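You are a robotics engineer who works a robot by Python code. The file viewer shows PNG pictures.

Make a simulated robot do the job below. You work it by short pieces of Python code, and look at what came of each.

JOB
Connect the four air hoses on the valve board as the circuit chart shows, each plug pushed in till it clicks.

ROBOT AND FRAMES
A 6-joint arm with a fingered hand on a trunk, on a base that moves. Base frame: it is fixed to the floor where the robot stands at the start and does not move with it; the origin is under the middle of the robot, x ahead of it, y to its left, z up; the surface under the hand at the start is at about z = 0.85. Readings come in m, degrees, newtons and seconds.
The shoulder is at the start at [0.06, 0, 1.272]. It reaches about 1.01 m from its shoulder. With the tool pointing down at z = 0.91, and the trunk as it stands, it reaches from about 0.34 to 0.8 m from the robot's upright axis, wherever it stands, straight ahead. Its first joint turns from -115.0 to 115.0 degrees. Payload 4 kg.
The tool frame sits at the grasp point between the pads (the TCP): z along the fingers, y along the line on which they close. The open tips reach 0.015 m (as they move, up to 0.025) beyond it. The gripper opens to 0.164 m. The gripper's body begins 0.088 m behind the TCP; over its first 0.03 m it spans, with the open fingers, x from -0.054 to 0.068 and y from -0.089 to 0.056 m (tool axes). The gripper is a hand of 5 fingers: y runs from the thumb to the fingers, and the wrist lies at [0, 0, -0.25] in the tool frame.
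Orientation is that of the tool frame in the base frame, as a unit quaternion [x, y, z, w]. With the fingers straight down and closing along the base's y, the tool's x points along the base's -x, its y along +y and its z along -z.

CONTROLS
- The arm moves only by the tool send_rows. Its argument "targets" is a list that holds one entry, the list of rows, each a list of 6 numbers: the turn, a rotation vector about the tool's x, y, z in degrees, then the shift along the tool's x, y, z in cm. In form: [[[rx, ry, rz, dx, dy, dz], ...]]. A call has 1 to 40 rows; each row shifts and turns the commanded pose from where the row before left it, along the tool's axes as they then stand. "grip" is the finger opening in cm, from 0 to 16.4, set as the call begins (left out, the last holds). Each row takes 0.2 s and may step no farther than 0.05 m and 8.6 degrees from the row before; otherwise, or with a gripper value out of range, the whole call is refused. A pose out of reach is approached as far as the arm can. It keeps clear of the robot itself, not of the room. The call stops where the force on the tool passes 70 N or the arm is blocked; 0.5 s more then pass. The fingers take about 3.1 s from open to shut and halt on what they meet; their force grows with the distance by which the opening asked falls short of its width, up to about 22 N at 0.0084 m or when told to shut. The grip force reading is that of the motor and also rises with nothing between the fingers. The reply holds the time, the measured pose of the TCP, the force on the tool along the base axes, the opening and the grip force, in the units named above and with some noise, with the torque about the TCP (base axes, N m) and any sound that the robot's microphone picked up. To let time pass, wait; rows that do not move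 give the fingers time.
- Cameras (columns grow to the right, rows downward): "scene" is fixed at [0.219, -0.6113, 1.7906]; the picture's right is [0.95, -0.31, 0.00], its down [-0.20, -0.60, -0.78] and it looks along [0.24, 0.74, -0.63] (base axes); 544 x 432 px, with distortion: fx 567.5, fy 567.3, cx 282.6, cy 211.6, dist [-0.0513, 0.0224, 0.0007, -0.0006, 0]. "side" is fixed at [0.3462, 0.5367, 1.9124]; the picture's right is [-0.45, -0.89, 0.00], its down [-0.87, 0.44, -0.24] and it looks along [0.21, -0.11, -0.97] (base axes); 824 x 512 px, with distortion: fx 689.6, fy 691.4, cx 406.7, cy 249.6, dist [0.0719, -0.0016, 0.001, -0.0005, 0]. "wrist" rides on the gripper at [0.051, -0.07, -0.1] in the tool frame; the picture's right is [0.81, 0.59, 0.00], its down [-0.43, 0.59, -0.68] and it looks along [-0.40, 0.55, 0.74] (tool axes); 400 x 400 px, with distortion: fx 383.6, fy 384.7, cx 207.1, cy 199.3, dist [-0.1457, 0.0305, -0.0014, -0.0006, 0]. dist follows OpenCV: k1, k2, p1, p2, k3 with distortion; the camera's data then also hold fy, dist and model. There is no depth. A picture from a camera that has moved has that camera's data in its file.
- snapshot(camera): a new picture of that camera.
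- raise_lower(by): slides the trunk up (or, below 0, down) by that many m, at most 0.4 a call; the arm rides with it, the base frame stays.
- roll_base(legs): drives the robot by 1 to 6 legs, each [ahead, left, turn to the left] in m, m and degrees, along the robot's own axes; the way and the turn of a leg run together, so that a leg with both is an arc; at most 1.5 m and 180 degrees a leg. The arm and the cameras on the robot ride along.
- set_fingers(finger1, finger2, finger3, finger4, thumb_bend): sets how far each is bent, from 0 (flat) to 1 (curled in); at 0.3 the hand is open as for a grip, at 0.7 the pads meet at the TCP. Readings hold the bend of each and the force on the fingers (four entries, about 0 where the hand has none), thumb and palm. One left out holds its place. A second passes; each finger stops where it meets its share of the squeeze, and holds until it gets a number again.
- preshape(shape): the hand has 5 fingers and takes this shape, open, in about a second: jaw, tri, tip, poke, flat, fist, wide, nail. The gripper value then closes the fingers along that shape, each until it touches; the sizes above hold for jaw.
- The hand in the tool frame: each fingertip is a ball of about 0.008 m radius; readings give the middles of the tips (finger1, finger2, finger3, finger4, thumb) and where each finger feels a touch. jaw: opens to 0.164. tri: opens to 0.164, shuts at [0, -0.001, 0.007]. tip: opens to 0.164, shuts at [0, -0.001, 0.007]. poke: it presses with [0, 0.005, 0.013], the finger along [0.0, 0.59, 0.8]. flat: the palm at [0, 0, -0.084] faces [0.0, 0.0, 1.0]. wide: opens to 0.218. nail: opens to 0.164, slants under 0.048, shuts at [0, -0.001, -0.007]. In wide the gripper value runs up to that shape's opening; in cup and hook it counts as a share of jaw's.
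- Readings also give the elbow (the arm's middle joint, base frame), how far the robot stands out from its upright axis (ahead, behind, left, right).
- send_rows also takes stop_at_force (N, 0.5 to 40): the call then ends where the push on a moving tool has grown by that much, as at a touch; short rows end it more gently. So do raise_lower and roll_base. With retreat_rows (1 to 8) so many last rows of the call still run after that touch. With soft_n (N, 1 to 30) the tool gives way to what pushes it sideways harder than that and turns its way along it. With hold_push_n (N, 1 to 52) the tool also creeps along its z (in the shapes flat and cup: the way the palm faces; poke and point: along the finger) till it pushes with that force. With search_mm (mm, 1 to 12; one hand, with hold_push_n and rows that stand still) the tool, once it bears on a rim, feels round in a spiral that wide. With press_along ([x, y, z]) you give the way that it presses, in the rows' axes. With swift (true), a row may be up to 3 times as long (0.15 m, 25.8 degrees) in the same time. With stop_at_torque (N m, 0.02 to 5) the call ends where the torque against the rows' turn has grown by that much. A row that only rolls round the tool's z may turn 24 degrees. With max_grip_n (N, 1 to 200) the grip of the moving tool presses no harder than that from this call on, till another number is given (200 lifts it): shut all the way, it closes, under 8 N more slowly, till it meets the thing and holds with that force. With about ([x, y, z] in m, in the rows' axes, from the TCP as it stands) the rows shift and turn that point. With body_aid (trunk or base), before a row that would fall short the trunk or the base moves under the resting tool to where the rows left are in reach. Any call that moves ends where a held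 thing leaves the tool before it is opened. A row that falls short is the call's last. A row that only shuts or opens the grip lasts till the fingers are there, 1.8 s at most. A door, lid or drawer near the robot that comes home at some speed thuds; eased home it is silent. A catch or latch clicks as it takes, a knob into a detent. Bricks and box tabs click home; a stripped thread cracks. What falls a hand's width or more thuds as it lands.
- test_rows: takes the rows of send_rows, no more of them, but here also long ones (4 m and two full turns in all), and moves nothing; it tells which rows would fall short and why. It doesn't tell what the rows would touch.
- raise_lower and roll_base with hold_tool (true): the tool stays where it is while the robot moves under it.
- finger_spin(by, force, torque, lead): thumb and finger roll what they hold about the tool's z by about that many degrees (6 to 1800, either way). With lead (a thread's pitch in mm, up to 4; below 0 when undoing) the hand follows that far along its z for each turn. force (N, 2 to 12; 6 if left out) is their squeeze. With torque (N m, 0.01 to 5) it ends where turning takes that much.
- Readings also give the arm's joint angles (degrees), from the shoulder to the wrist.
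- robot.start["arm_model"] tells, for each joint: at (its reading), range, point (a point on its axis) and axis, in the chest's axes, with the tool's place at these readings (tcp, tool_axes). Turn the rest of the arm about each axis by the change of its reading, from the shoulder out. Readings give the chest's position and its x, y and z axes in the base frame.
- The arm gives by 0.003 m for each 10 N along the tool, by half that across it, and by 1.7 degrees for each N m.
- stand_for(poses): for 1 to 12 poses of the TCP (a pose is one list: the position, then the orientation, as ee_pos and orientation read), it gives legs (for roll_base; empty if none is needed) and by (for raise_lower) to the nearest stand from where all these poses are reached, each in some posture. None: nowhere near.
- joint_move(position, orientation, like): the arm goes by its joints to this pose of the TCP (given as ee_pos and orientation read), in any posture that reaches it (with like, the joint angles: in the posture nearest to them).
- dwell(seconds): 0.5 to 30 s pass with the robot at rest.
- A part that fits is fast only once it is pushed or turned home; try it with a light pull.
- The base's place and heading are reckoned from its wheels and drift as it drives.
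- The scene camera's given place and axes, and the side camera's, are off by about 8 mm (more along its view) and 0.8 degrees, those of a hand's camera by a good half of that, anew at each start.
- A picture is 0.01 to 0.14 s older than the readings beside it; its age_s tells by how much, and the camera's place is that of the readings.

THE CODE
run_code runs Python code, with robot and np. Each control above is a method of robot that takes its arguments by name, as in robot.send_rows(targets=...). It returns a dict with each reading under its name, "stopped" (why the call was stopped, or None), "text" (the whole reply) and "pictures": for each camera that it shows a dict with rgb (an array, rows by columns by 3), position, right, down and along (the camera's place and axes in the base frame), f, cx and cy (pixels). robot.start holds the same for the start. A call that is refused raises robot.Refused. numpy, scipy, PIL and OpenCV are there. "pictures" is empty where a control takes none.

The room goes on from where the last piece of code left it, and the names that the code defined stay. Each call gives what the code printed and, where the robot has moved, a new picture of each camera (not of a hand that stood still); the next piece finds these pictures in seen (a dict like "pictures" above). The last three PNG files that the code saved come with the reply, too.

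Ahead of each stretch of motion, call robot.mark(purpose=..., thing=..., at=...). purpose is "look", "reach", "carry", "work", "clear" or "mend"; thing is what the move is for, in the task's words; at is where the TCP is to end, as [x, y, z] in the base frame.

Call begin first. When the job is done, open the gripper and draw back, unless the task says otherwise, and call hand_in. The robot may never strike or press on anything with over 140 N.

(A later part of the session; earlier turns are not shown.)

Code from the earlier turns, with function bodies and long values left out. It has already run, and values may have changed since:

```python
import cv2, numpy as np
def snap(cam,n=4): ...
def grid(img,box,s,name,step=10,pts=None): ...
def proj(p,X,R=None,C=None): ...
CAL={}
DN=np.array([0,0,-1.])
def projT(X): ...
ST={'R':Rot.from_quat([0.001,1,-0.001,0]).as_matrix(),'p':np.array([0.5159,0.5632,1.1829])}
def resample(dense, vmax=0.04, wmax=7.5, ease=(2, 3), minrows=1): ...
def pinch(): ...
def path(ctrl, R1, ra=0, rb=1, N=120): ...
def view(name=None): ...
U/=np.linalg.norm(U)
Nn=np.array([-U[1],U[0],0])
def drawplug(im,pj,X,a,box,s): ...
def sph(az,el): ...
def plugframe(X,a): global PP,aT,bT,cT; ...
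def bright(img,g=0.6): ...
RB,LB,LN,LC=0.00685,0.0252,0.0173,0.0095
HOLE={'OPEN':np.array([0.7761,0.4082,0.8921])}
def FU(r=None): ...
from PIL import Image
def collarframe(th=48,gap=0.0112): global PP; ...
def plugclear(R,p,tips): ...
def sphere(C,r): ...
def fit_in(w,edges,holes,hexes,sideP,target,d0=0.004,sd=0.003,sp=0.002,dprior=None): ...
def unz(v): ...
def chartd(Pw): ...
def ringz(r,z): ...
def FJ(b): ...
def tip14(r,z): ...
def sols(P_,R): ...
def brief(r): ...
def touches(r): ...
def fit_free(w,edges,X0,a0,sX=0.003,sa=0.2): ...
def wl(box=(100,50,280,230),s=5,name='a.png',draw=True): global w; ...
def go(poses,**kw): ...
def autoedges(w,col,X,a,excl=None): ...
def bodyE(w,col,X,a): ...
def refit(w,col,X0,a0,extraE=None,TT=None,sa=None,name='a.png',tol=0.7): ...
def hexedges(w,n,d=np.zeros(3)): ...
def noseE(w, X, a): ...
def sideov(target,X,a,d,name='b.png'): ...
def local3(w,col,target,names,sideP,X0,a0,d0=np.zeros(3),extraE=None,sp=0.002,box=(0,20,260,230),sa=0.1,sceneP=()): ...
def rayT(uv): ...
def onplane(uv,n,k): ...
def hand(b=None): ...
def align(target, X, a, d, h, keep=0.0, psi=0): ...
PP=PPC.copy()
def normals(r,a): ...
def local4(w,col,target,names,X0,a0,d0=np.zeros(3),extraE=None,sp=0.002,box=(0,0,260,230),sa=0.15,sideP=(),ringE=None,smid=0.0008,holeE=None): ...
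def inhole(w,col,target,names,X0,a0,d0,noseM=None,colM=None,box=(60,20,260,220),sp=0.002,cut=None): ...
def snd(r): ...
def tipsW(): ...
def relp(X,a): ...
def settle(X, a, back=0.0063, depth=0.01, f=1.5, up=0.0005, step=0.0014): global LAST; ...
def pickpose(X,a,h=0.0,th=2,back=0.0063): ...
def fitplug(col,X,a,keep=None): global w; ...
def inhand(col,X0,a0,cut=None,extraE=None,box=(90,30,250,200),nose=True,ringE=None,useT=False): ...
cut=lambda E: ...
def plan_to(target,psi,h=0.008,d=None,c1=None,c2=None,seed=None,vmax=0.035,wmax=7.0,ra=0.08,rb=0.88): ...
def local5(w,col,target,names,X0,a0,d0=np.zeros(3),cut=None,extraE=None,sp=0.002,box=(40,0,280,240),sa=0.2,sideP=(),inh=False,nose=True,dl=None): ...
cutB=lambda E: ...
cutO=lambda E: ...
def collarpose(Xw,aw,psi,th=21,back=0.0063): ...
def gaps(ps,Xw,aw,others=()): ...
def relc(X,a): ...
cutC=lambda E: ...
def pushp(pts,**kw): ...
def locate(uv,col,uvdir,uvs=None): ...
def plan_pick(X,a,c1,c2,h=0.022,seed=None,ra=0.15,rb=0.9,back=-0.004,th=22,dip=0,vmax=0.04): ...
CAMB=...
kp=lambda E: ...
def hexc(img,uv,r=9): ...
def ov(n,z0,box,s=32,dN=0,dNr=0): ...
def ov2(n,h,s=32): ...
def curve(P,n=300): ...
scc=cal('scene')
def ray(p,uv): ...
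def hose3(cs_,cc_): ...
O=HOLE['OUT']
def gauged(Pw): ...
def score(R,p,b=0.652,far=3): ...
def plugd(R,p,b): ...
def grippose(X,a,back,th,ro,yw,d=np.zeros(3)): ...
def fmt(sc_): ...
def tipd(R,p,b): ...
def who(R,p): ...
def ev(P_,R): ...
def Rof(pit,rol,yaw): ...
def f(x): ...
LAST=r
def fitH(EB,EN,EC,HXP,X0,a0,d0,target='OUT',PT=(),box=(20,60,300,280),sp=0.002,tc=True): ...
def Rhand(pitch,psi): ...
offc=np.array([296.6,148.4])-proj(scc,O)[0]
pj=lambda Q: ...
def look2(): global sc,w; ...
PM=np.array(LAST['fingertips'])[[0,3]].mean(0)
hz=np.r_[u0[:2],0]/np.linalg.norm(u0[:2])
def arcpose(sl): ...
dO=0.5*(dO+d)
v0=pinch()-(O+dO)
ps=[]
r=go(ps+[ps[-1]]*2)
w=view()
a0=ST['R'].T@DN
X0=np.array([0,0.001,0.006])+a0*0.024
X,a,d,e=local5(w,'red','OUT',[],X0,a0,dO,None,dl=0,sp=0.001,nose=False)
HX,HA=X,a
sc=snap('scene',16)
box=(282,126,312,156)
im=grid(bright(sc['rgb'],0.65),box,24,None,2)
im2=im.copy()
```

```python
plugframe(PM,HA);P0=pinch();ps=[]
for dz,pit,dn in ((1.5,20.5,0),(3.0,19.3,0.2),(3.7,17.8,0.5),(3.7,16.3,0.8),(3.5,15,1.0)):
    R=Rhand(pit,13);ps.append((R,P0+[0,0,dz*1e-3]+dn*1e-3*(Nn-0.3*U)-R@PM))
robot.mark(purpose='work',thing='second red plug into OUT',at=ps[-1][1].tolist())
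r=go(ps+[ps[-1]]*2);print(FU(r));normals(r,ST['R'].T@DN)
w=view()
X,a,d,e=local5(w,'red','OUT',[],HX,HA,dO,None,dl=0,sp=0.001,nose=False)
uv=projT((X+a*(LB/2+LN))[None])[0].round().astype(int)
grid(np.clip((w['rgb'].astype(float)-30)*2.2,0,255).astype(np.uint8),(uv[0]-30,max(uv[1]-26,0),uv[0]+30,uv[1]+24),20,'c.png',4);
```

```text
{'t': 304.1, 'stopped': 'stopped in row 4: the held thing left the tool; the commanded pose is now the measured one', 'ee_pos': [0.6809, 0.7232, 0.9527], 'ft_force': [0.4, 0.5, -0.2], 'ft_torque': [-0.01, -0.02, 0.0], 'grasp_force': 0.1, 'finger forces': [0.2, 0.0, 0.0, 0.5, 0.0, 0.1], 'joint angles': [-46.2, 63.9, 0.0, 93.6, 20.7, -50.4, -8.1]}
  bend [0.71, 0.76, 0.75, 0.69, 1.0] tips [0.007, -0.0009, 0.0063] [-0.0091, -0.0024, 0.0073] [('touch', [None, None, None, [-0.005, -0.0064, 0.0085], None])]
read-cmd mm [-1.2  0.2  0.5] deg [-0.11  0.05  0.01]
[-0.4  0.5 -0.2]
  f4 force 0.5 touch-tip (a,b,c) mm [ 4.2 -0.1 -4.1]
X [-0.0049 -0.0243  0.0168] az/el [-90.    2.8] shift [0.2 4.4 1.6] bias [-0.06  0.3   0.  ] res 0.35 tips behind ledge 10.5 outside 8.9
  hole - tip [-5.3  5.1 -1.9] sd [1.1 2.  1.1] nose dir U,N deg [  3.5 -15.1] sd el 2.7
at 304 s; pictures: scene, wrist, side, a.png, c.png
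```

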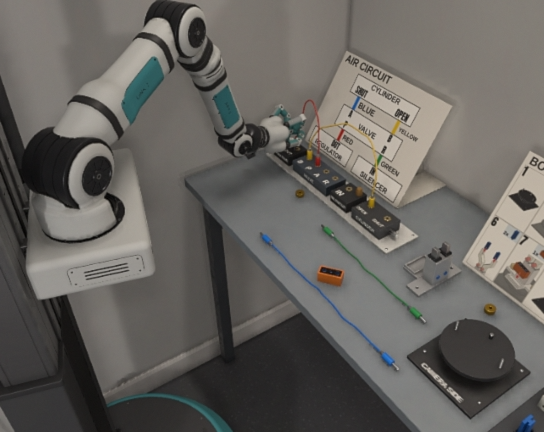

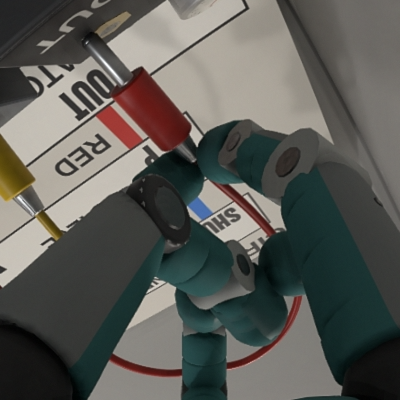

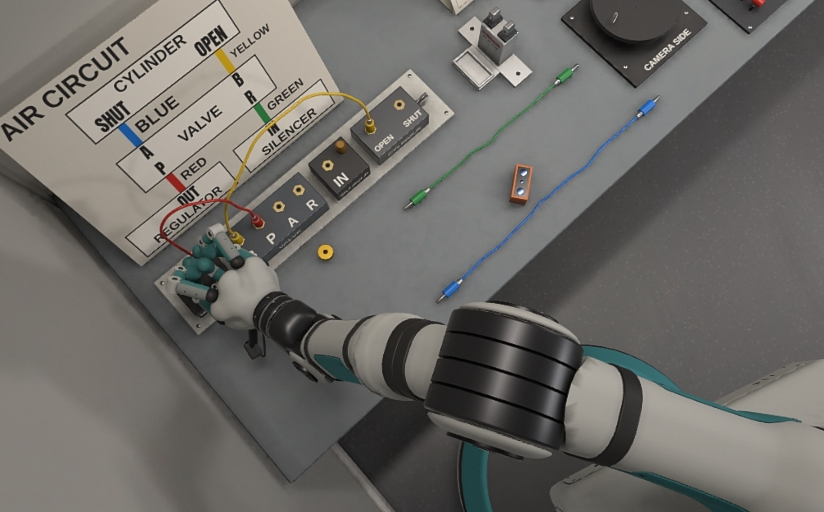

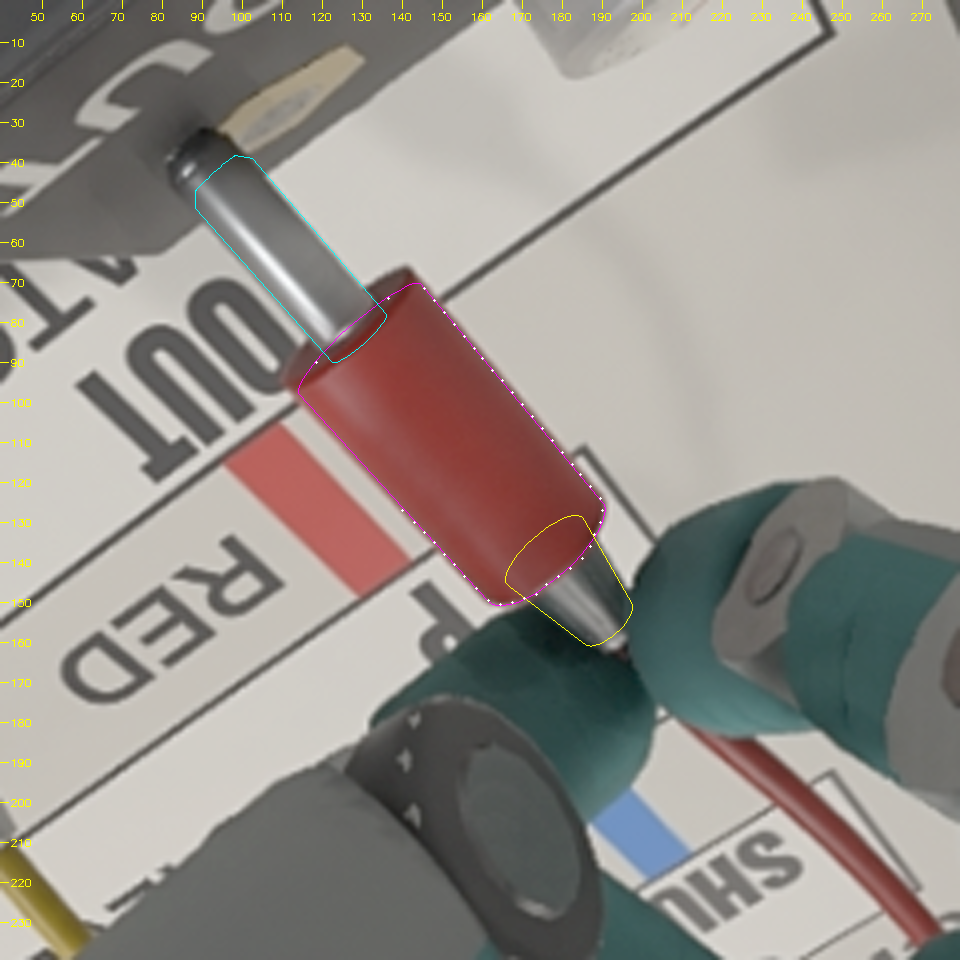

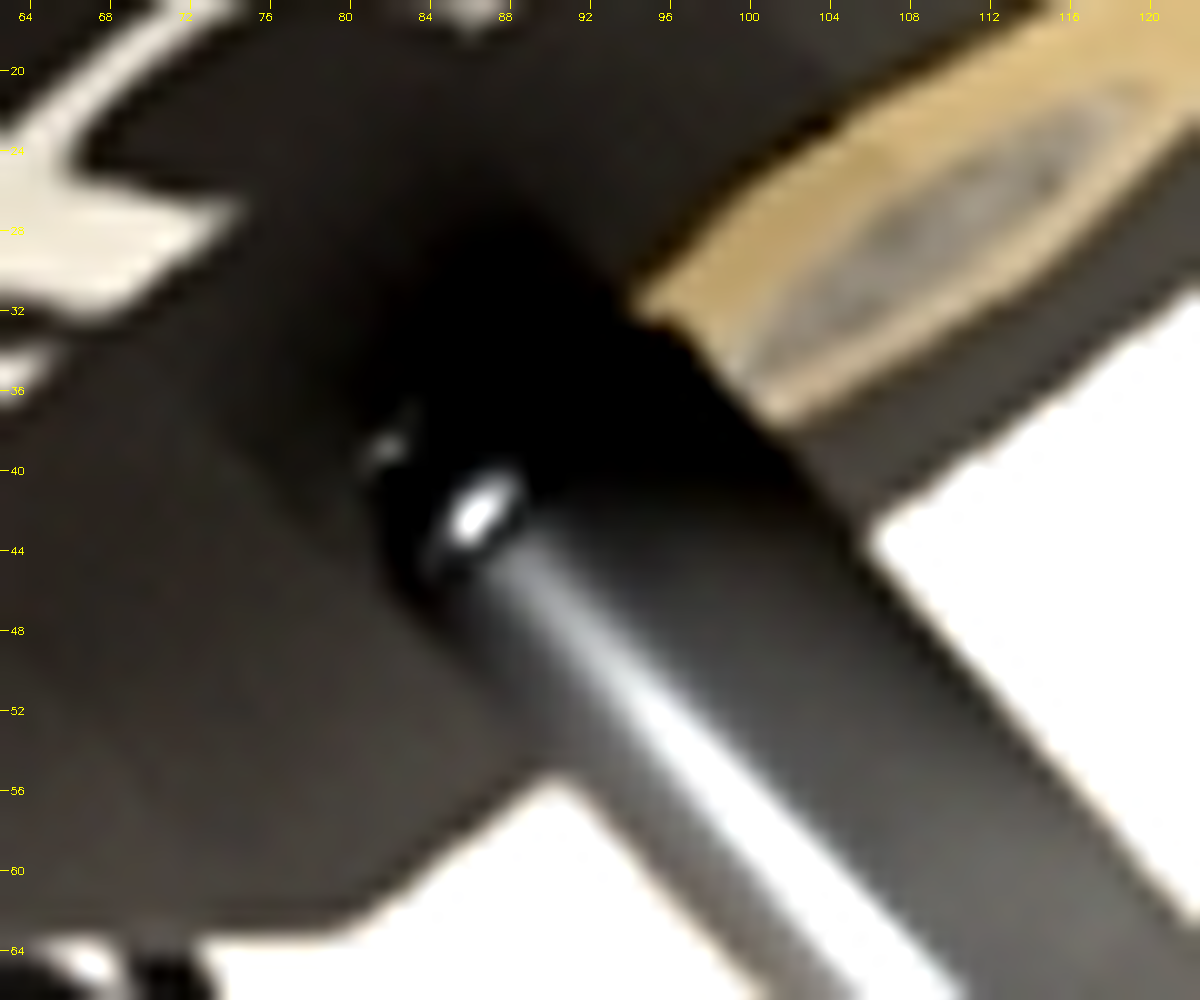

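```python
X,a,d,e=local5(w,'red','OUT',[],X+a*0.002,a,dO,None,dl=0,sp=0.001,nose=False)
X,a,d=fitH([(141,65.5),(133,68),(110,93),(112,98),(136,124.5),(158,148),(165,151),(176,145),(190.5,129),(189,122),(165,93.5)],
  [(81,40),(82,46),(90,55.5),(104,70.5),(96.5,33),(105.5,43.5),(120,60.5)],[(197,155),(190,161),(181,155)],[(126,10.5),(130.5,14.5),(114,30.5),(102,38),(100,25.5)],X,a,dO,PT=[(LB/2,(126.5,81.5),1.0),(LB/2+LN,(86.5,36.5),1.5)],box=(50,0,290,220),sp=0.0015,tc=False)
HX,HA=X,a
sc=snap('scene',16);box=(282,126,312,156);im=grid(bright(sc['rgb'],0.65),box,24,None,2)
im2=im.copy();drawplug(im2,lambda Q:proj(scc,ST['p']-d+Q@w['est'][0].T)+offc,HX,HA,box,24);Image.fromarray(np.hstack([im,im2])).save('b.png')
print('pitch',np.degrees(np.arcsin(-ST['R'][2,2])))
```

```text
X [-0.0024 -0.0269  0.0112] az/el [-88.2  -2.7] shift [0.2 4.4 1.6] bias [0.61 0.3  0.  ] res 0.16 tips behind ledge 12.3 outside 5.6
  hole - tip [-3.9 14.5 -2.1] sd [1.1 2.3 1.1] nose dir U,N deg [  2.9 -20.9] sd el 2.4
res 0.49 X [-0.0016 -0.0279  0.0096] az/el [-89.9   1.4] d [-0.5  4.2  1.6]
  behind ledge 14.5 radial 9.0 [ 8.6 -0.1 -2.7]
  behind ledge 13.0 radial 7.7 [-7.5 -0.  -1.7]
dir [ 0.066 -0.285 -0.956] tip [  4.7 -14.2   1. ] rear [ 1.9 -2.1 41.6]
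pitch 18.340563805152943
at 304 s; pictures: a.png, b.png
```

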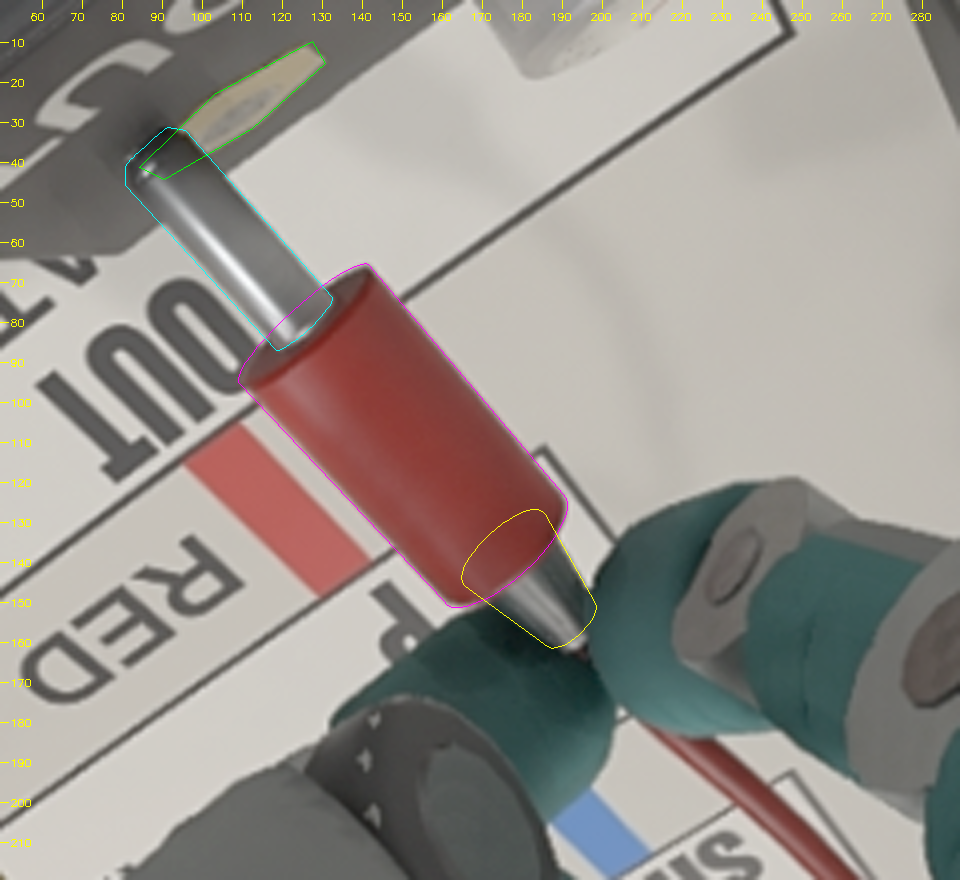

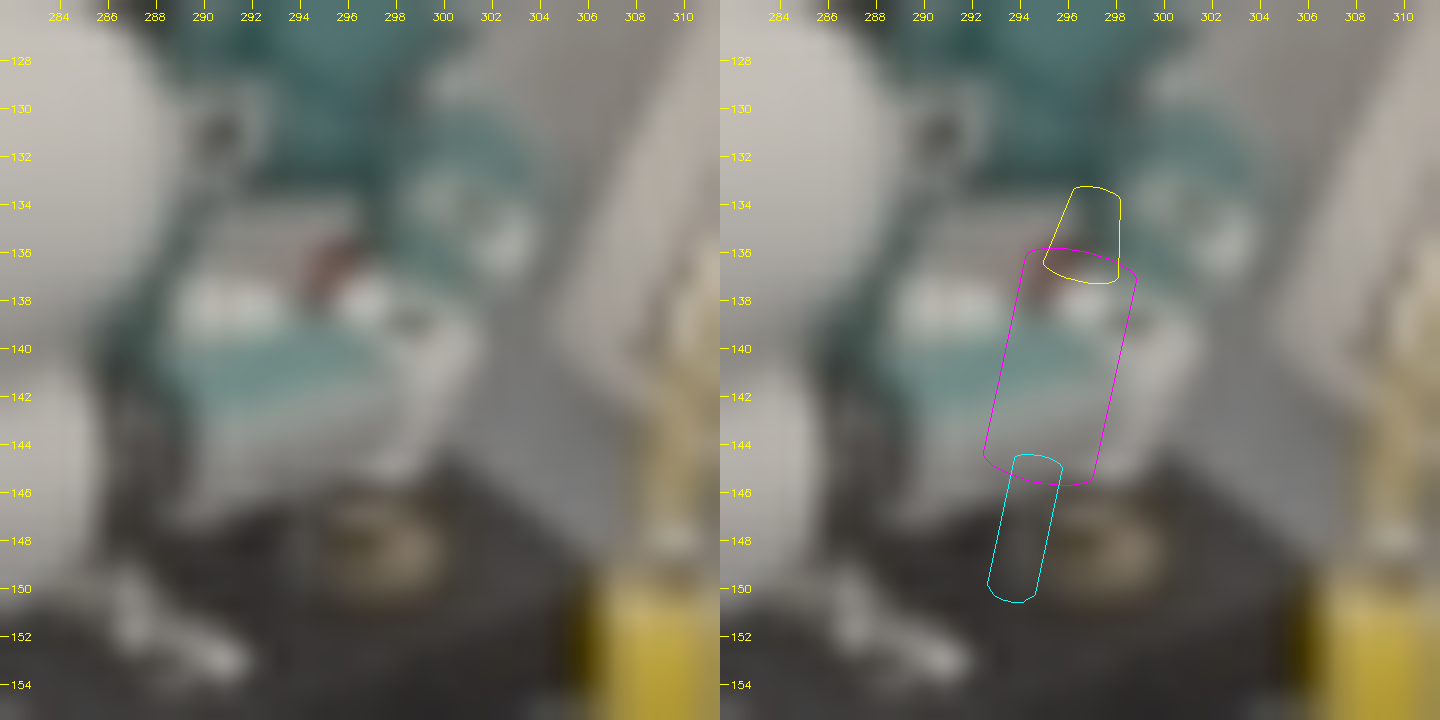

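```python
dO=d.copy();plugframe(HX+HA*(LB/2+LN),HA);R1=Rhand(11,13);tg=O+dO+0.0005*Nn+[0,0,0.002]
p1=tg-R1@PP;print(fmt(score(R1,p1-dO,0.7,7)),(p1-dO+CAMB@R1.T)[:,2].min(),unz(p1-dO+R1@CAL['Cm']-O))
ps=resample(path([pinch()+[0,0,0.003],tg+[0,0,0.002],tg],R1,ra=0.1,rb=0.9),vmax=0.006,wmax=3,ease=(1,1))
robot.mark(purpose='mend',thing='second red plug over OUT',at=ps[-1][1].tolist())
r=go(ps+[ps[-1]]);print(FU(r));normals(r,HA)
def look3(tgt='OUT'):
    global w,sc
    w=view();X,a,d,e=local5(w,COL,tgt,[],HX,HA,dO,None,dl=0,sp=0.001,nose=False)
    uv=projT((X+a*(LB/2+LN))[None])[0].round().astype(int)
    grid(np.clip((w['rgb'].astype(float)-20)*2.0,0,255).astype(np.uint8),(uv[0]-36,max(uv[1]-32,0),uv[0]+40,uv[1]+24),16,'c.png',4)
    sc=snap('scene',16);c_=(proj(scc,HOLE[tgt])[0]+offc).round().astype(int);box=(c_[0]-15,c_[1]-22,c_[0]+15,c_[1]+8);im=grid(bright(sc['rgb'],0.55),box,24,None,2)
    im2=im.copy();drawplug(im2,lambda Q:proj(scc,ST['p']-dO+Q@w['est'][0].T)+offc,X,a,box,24);Image.fromarray(np.hstack([im,im2])).save('b.png');return X,a
COL='red';X,a=look3()
```

```text
{'g': 33.0, 'blk': 32.8, 'hose': 31.8, 'wall': 72.3, 'chart': 97.3} 0.8814178707976099 [ -24.7 -119.9   13.7]
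{'t': 305.6, 'ee_pos': [0.6865, 0.7282, 0.9541], 'ft_force': [-0.2, -0.4, 0.3], 'ft_torque': [0.01, 0.0, -0.03], 'grasp_force': 0.1, 'finger forces': [0.2, 0.1, 0.0, 0.4, 0.0, 0.0], 'joint angles': [-46.3, 68.0, 0.0, 90.8, 19.3, -58.5, -6.8]}
  bend [0.7, 0.76, 0.75, 0.7, 1.0] tips [0.0083, -0.0013, 0.0057] [-0.0077, -0.0028, 0.0072] [('touch', [None, None, None, [-0.0029, -0.0072, 0.0076], None])]
read-cmd mm [-0.7  0.1 -0.2] deg [-0.09  0.49  0.11]
[ 0.3 -0.3  0.3]
  f4 force 0.4 touch-tip (a,b,c) mm [ 4.4  0.3 -4.8]
X [-0.0013 -0.027   0.0119] az/el [-86.6  -6.2] shift [-0.5  4.2  1.6] bias [0.61 0.3  0.  ] res 0.21 tips behind ledge 11.5 outside 8.1
  hole - tip [ 1.7  1.4 -3.4] sd [1.1 2.5 1.1] nose dir U,N deg [  0.5 -17.7] sd el 2.4
at 306 s; pictures: scene, wrist, side, a.png, c.png, b.png
```

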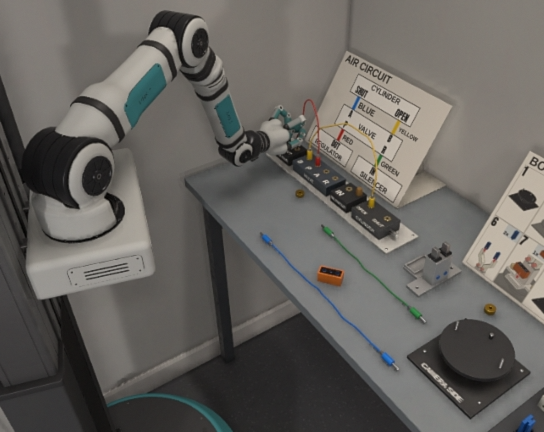

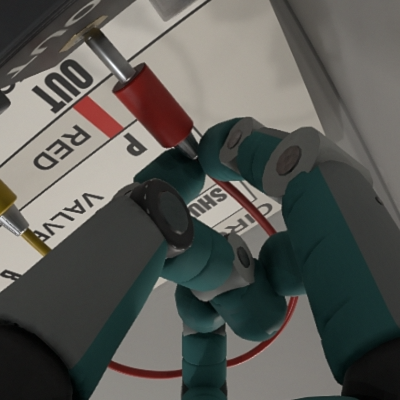

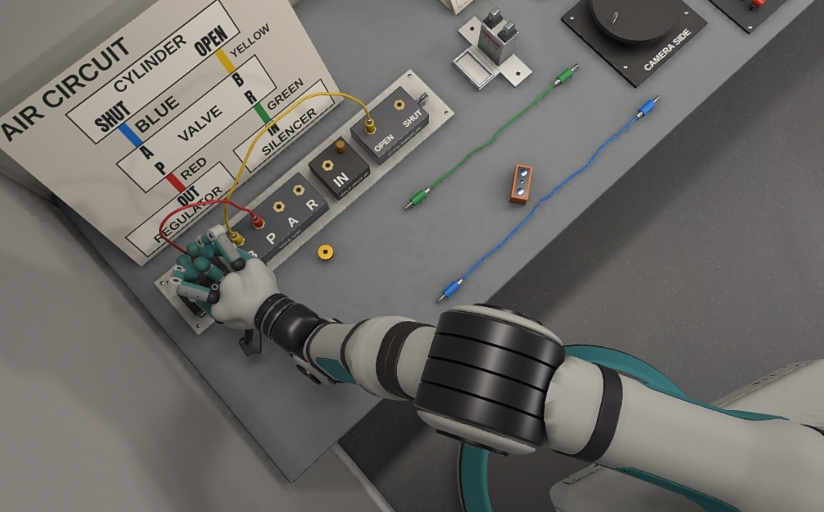

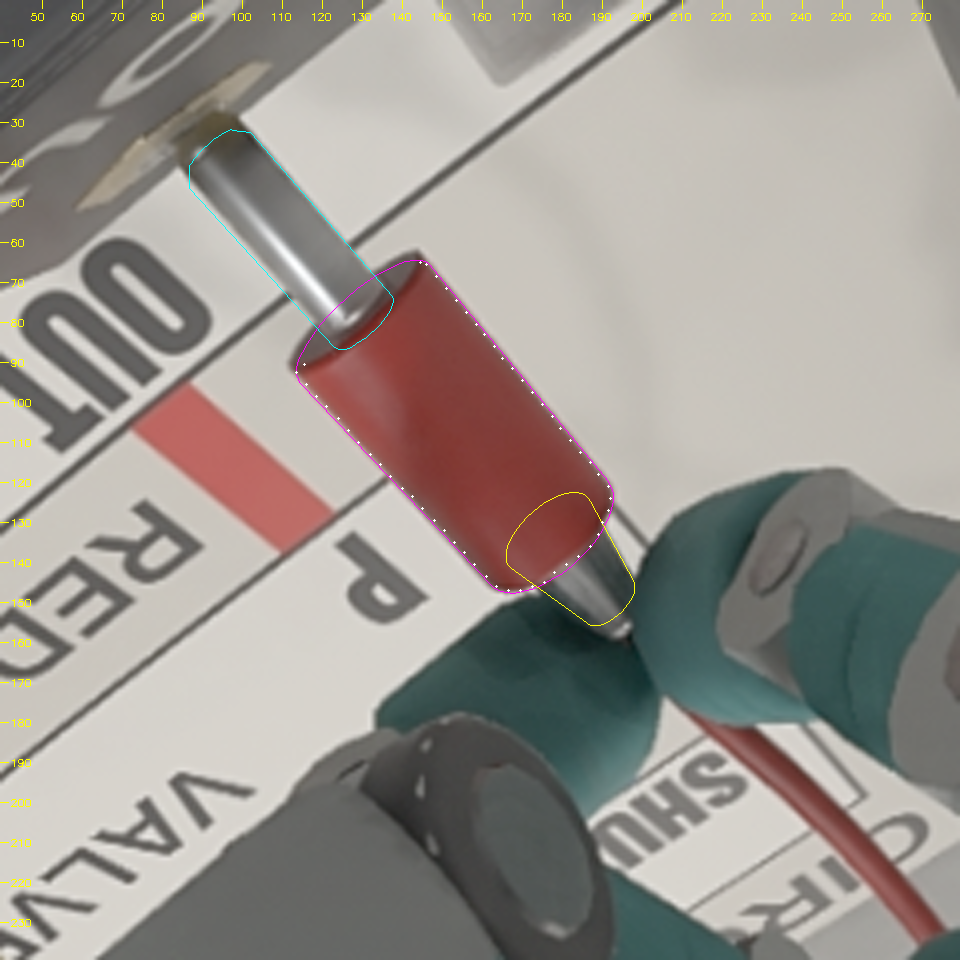

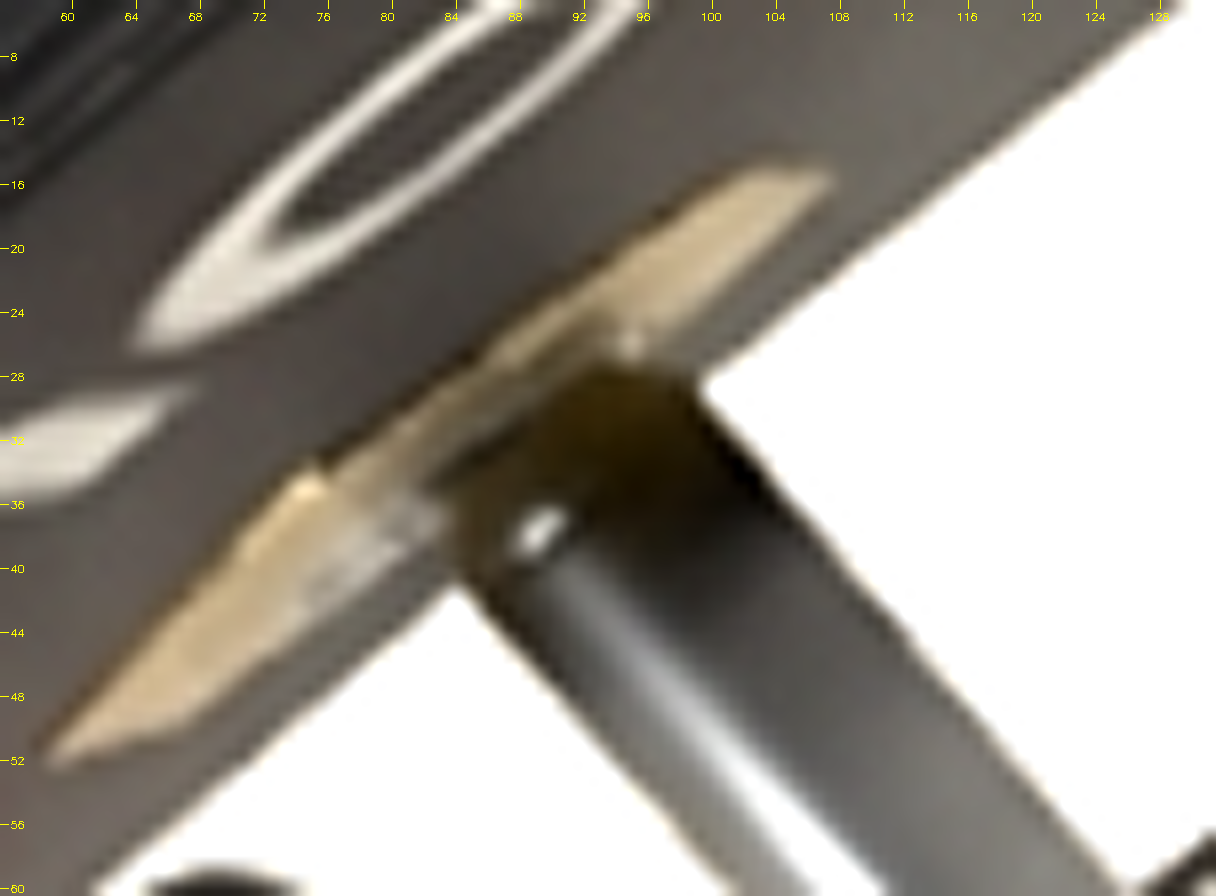

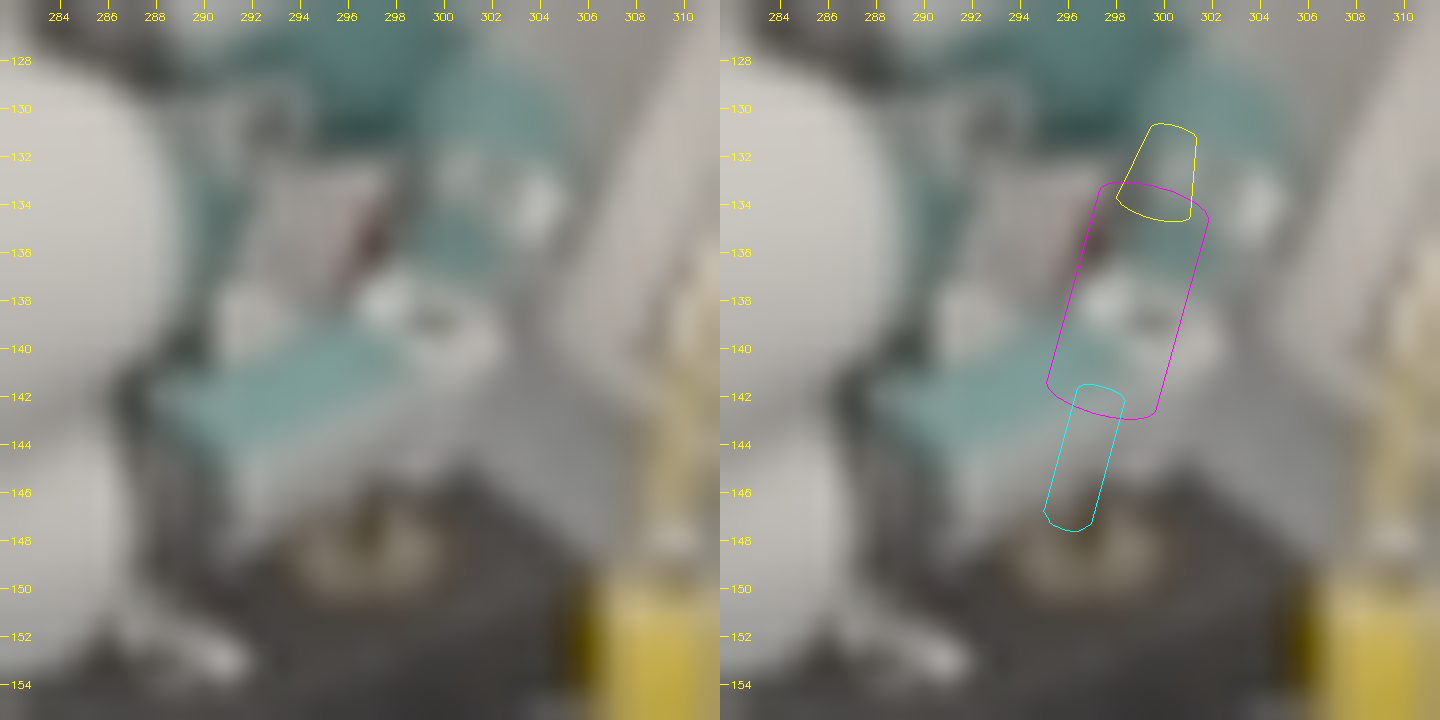

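```python
robot.mark(purpose='work',thing='second red plug into OUT',at=(ST['p']+[0,0,-0.004]).tolist())
r=pushp([(1.0,-0.2,0.2),(1.7,-0.4,0),(1.7,-0.5,-1.0),(1.8,-0.8,-2.4),(1.9,-1.1,-3.8)])
HX,HA=X+a*0.001,sph(np.radians(-88),np.radians(0));X,a=look3()
```

```text
{'t': 307.2, 'ee_pos': [0.6858, 0.7261, 0.9496], 'ft_force': [0.7, 0.0, -0.7], 'mean force': [-0.11, 0.42, -0.42], 'ft_torque': [-0.02, 0.0, 0.0], 'grasp_force': 0.1, 'finger forces': [0.1, 0.1, 0.0, 0.5, 0.1, 0.0], 'joint angles': [-46.2, 68.4, 0.0, 90.7, 19.2, -58.8, -6.6]}
  bend [0.7, 0.76, 0.75, 0.7, 1.0] tips [0.0083, -0.0013, 0.0057] [-0.0077, -0.0028, 0.0072] [('touch', [None, None, None, [-0.0033, -0.0074, 0.0083], None])]
read-cmd mm [-0.8  0.2 -0.9] deg [-0.05  0.56  0.03]
F (U,N,z) [-0.4  0.  -0.4] []
  f4 force 0.5 touch-tip (a,b,c) mm [ 4.6  1.  -4.4]
X [-0.0014 -0.0268  0.0122] az/el [-86.9  -6.2] shift [-0.5  4.2  1.6] bias [0.6 0.3 0. ] res 0.23 tips behind ledge 11.3 outside 8.4
  hole - tip [-0.3  2.2  0.3] sd [1.1 2.5 1.1] nose dir U,N deg [  0.8 -17.6] sd el 2.3
at 307 s; pictures: scene, wrist, side, a.png, c.png, b.png
```

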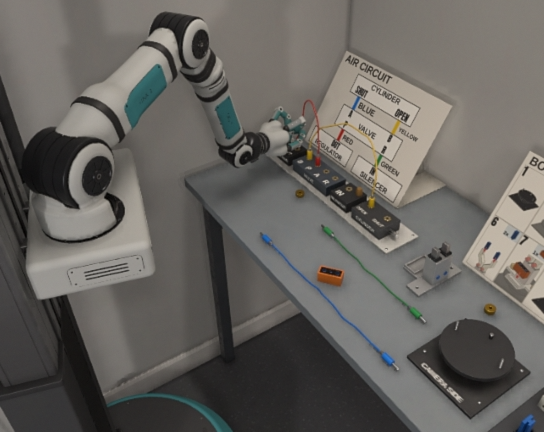

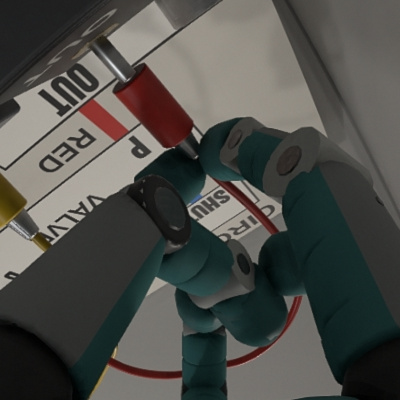

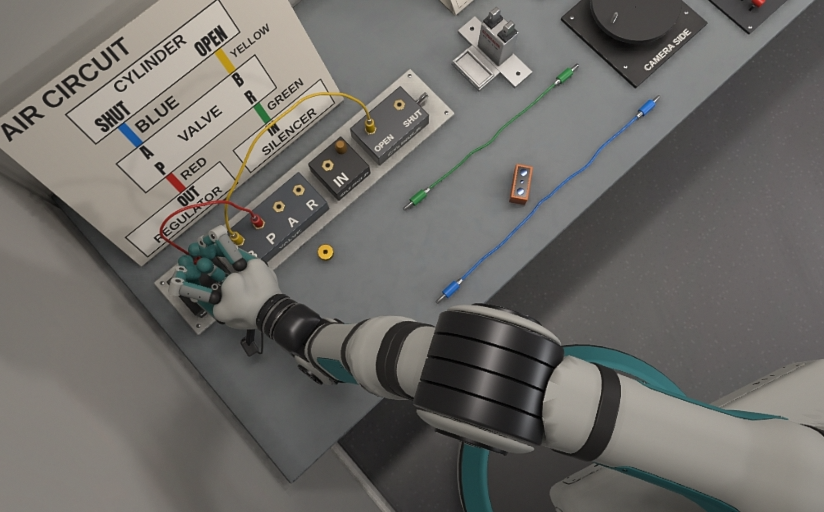

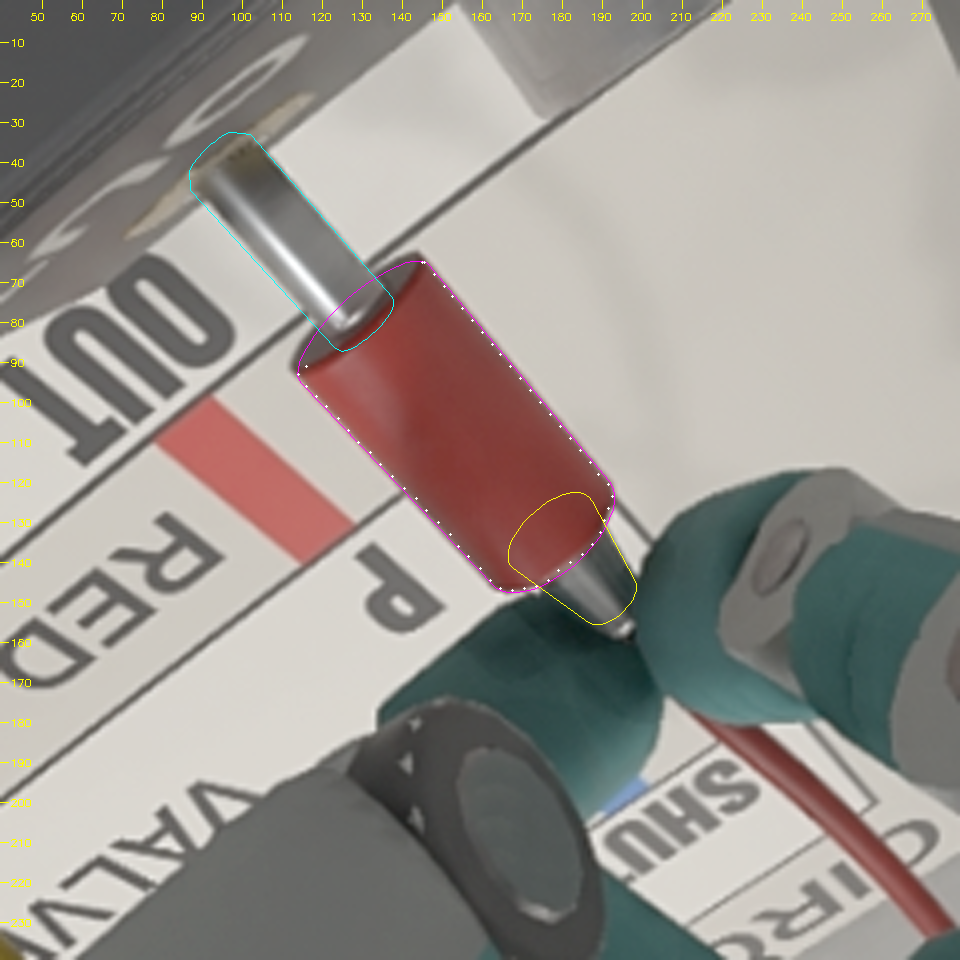

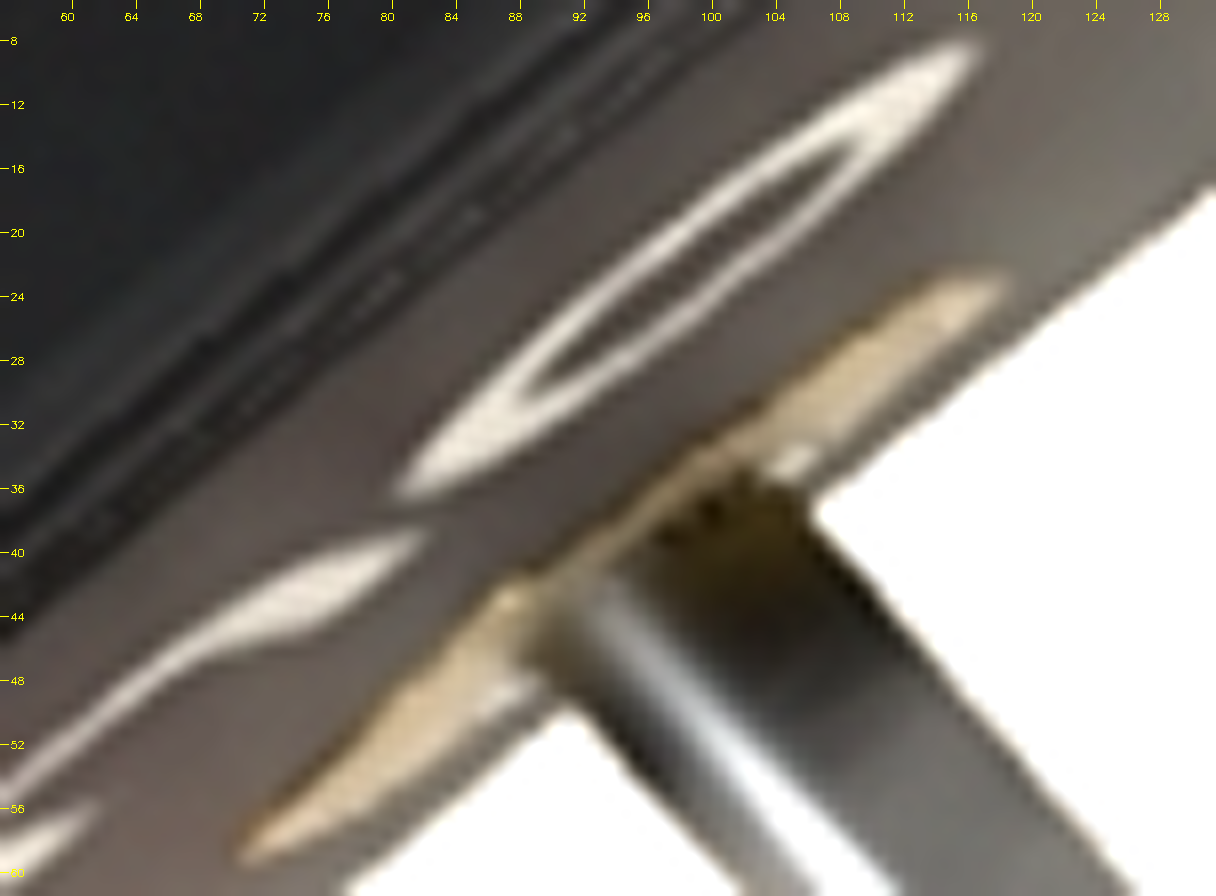

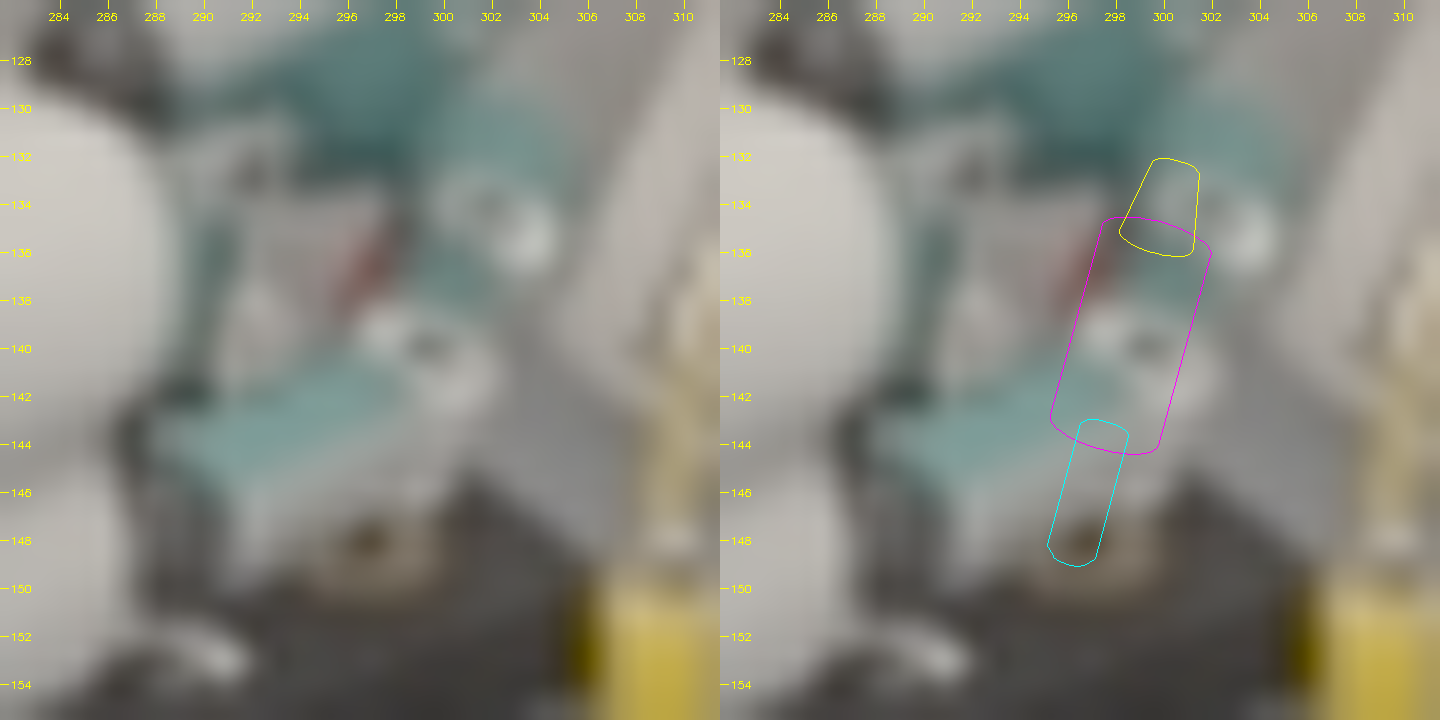

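```python
plugframe(PM,HA);v0=pinch()-O-dO;print(unz(v0));ps=[]
for k,dz in ((0.15,-0.5),(0.4,-1.0),(0.65,-1.6),(0.88,-2.6),(1,-3.8)):
    R=Rhand(11+4*k,13);ps.append((R,O+dO+np.r_[v0[:2]*(1-k),v0[2]+dz*1e-3]-R@PM))
robot.mark(purpose='work',thing='second red plug into OUT',at=ps[-1][1].tolist())
r=go(ps+[ps[-1]]*2);print(FU(r),snd(r));normals(r,ST['R'].T@DN)
HA=ST['R'].T@DN;HX=ST['R'].T@(O+dO+[0,0,LN+LB/2-0.0045]-ST['p']);X,a=look3()
```

```text
[-0.8  5.4 53.7]
{'t': 308.9, 'ee_pos': [0.6807, 0.724, 0.9479], 'ft_force': [-0.2, 0.2, 3.7], 'mean force': [0.04, 0.13, 3.14], 'ft_torque': [0.01, 0.01, 0.0], 'grasp_force': 0.8, 'finger forces': [0.7, 0.0, 0.1, 1.0, 0.1, 0.0], 'joint angles': [-46.3, 66.6, 0.0, 92.3, 19.7, -55.3, -7.0]}
  bend [0.7, 0.76, 0.75, 0.7, 1.0] tips [0.0083, -0.0002, 0.0064] [-0.0077, -0.0021, 0.0064] [('touch', [[0.0026, -0.0057, 0.0073], None, None, [-0.0029, -0.0048, 0.0094], None])]
read-cmd mm [-1.2  0.3  0.8] deg [ 0.12 -0.18  0.03]
[-0.1  0.1  3.1] []
  f1 force 0.7 touch-tip (a,b,c) mm [ 5.5 -0.6  5.7]
  f4 force 1.0 touch-tip (a,b,c) mm [ 3.4  2.2 -4.8]
X [ 0.0001 -0.0258  0.0133] az/el [-90.8  11.5] shift [-0.5  4.2  1.6] bias [1.01 0.3  0.  ] res 0.37 tips behind ledge 12.9 outside 1.9
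  hole - tip [-0.2  0.9  4.7] sd [1.  1.3 1. ] nose dir U,N deg [ 1.5 -3.2] sd el 0.9
at 309 s; pictures: scene, wrist, side, a.png, c.png, b.png
```

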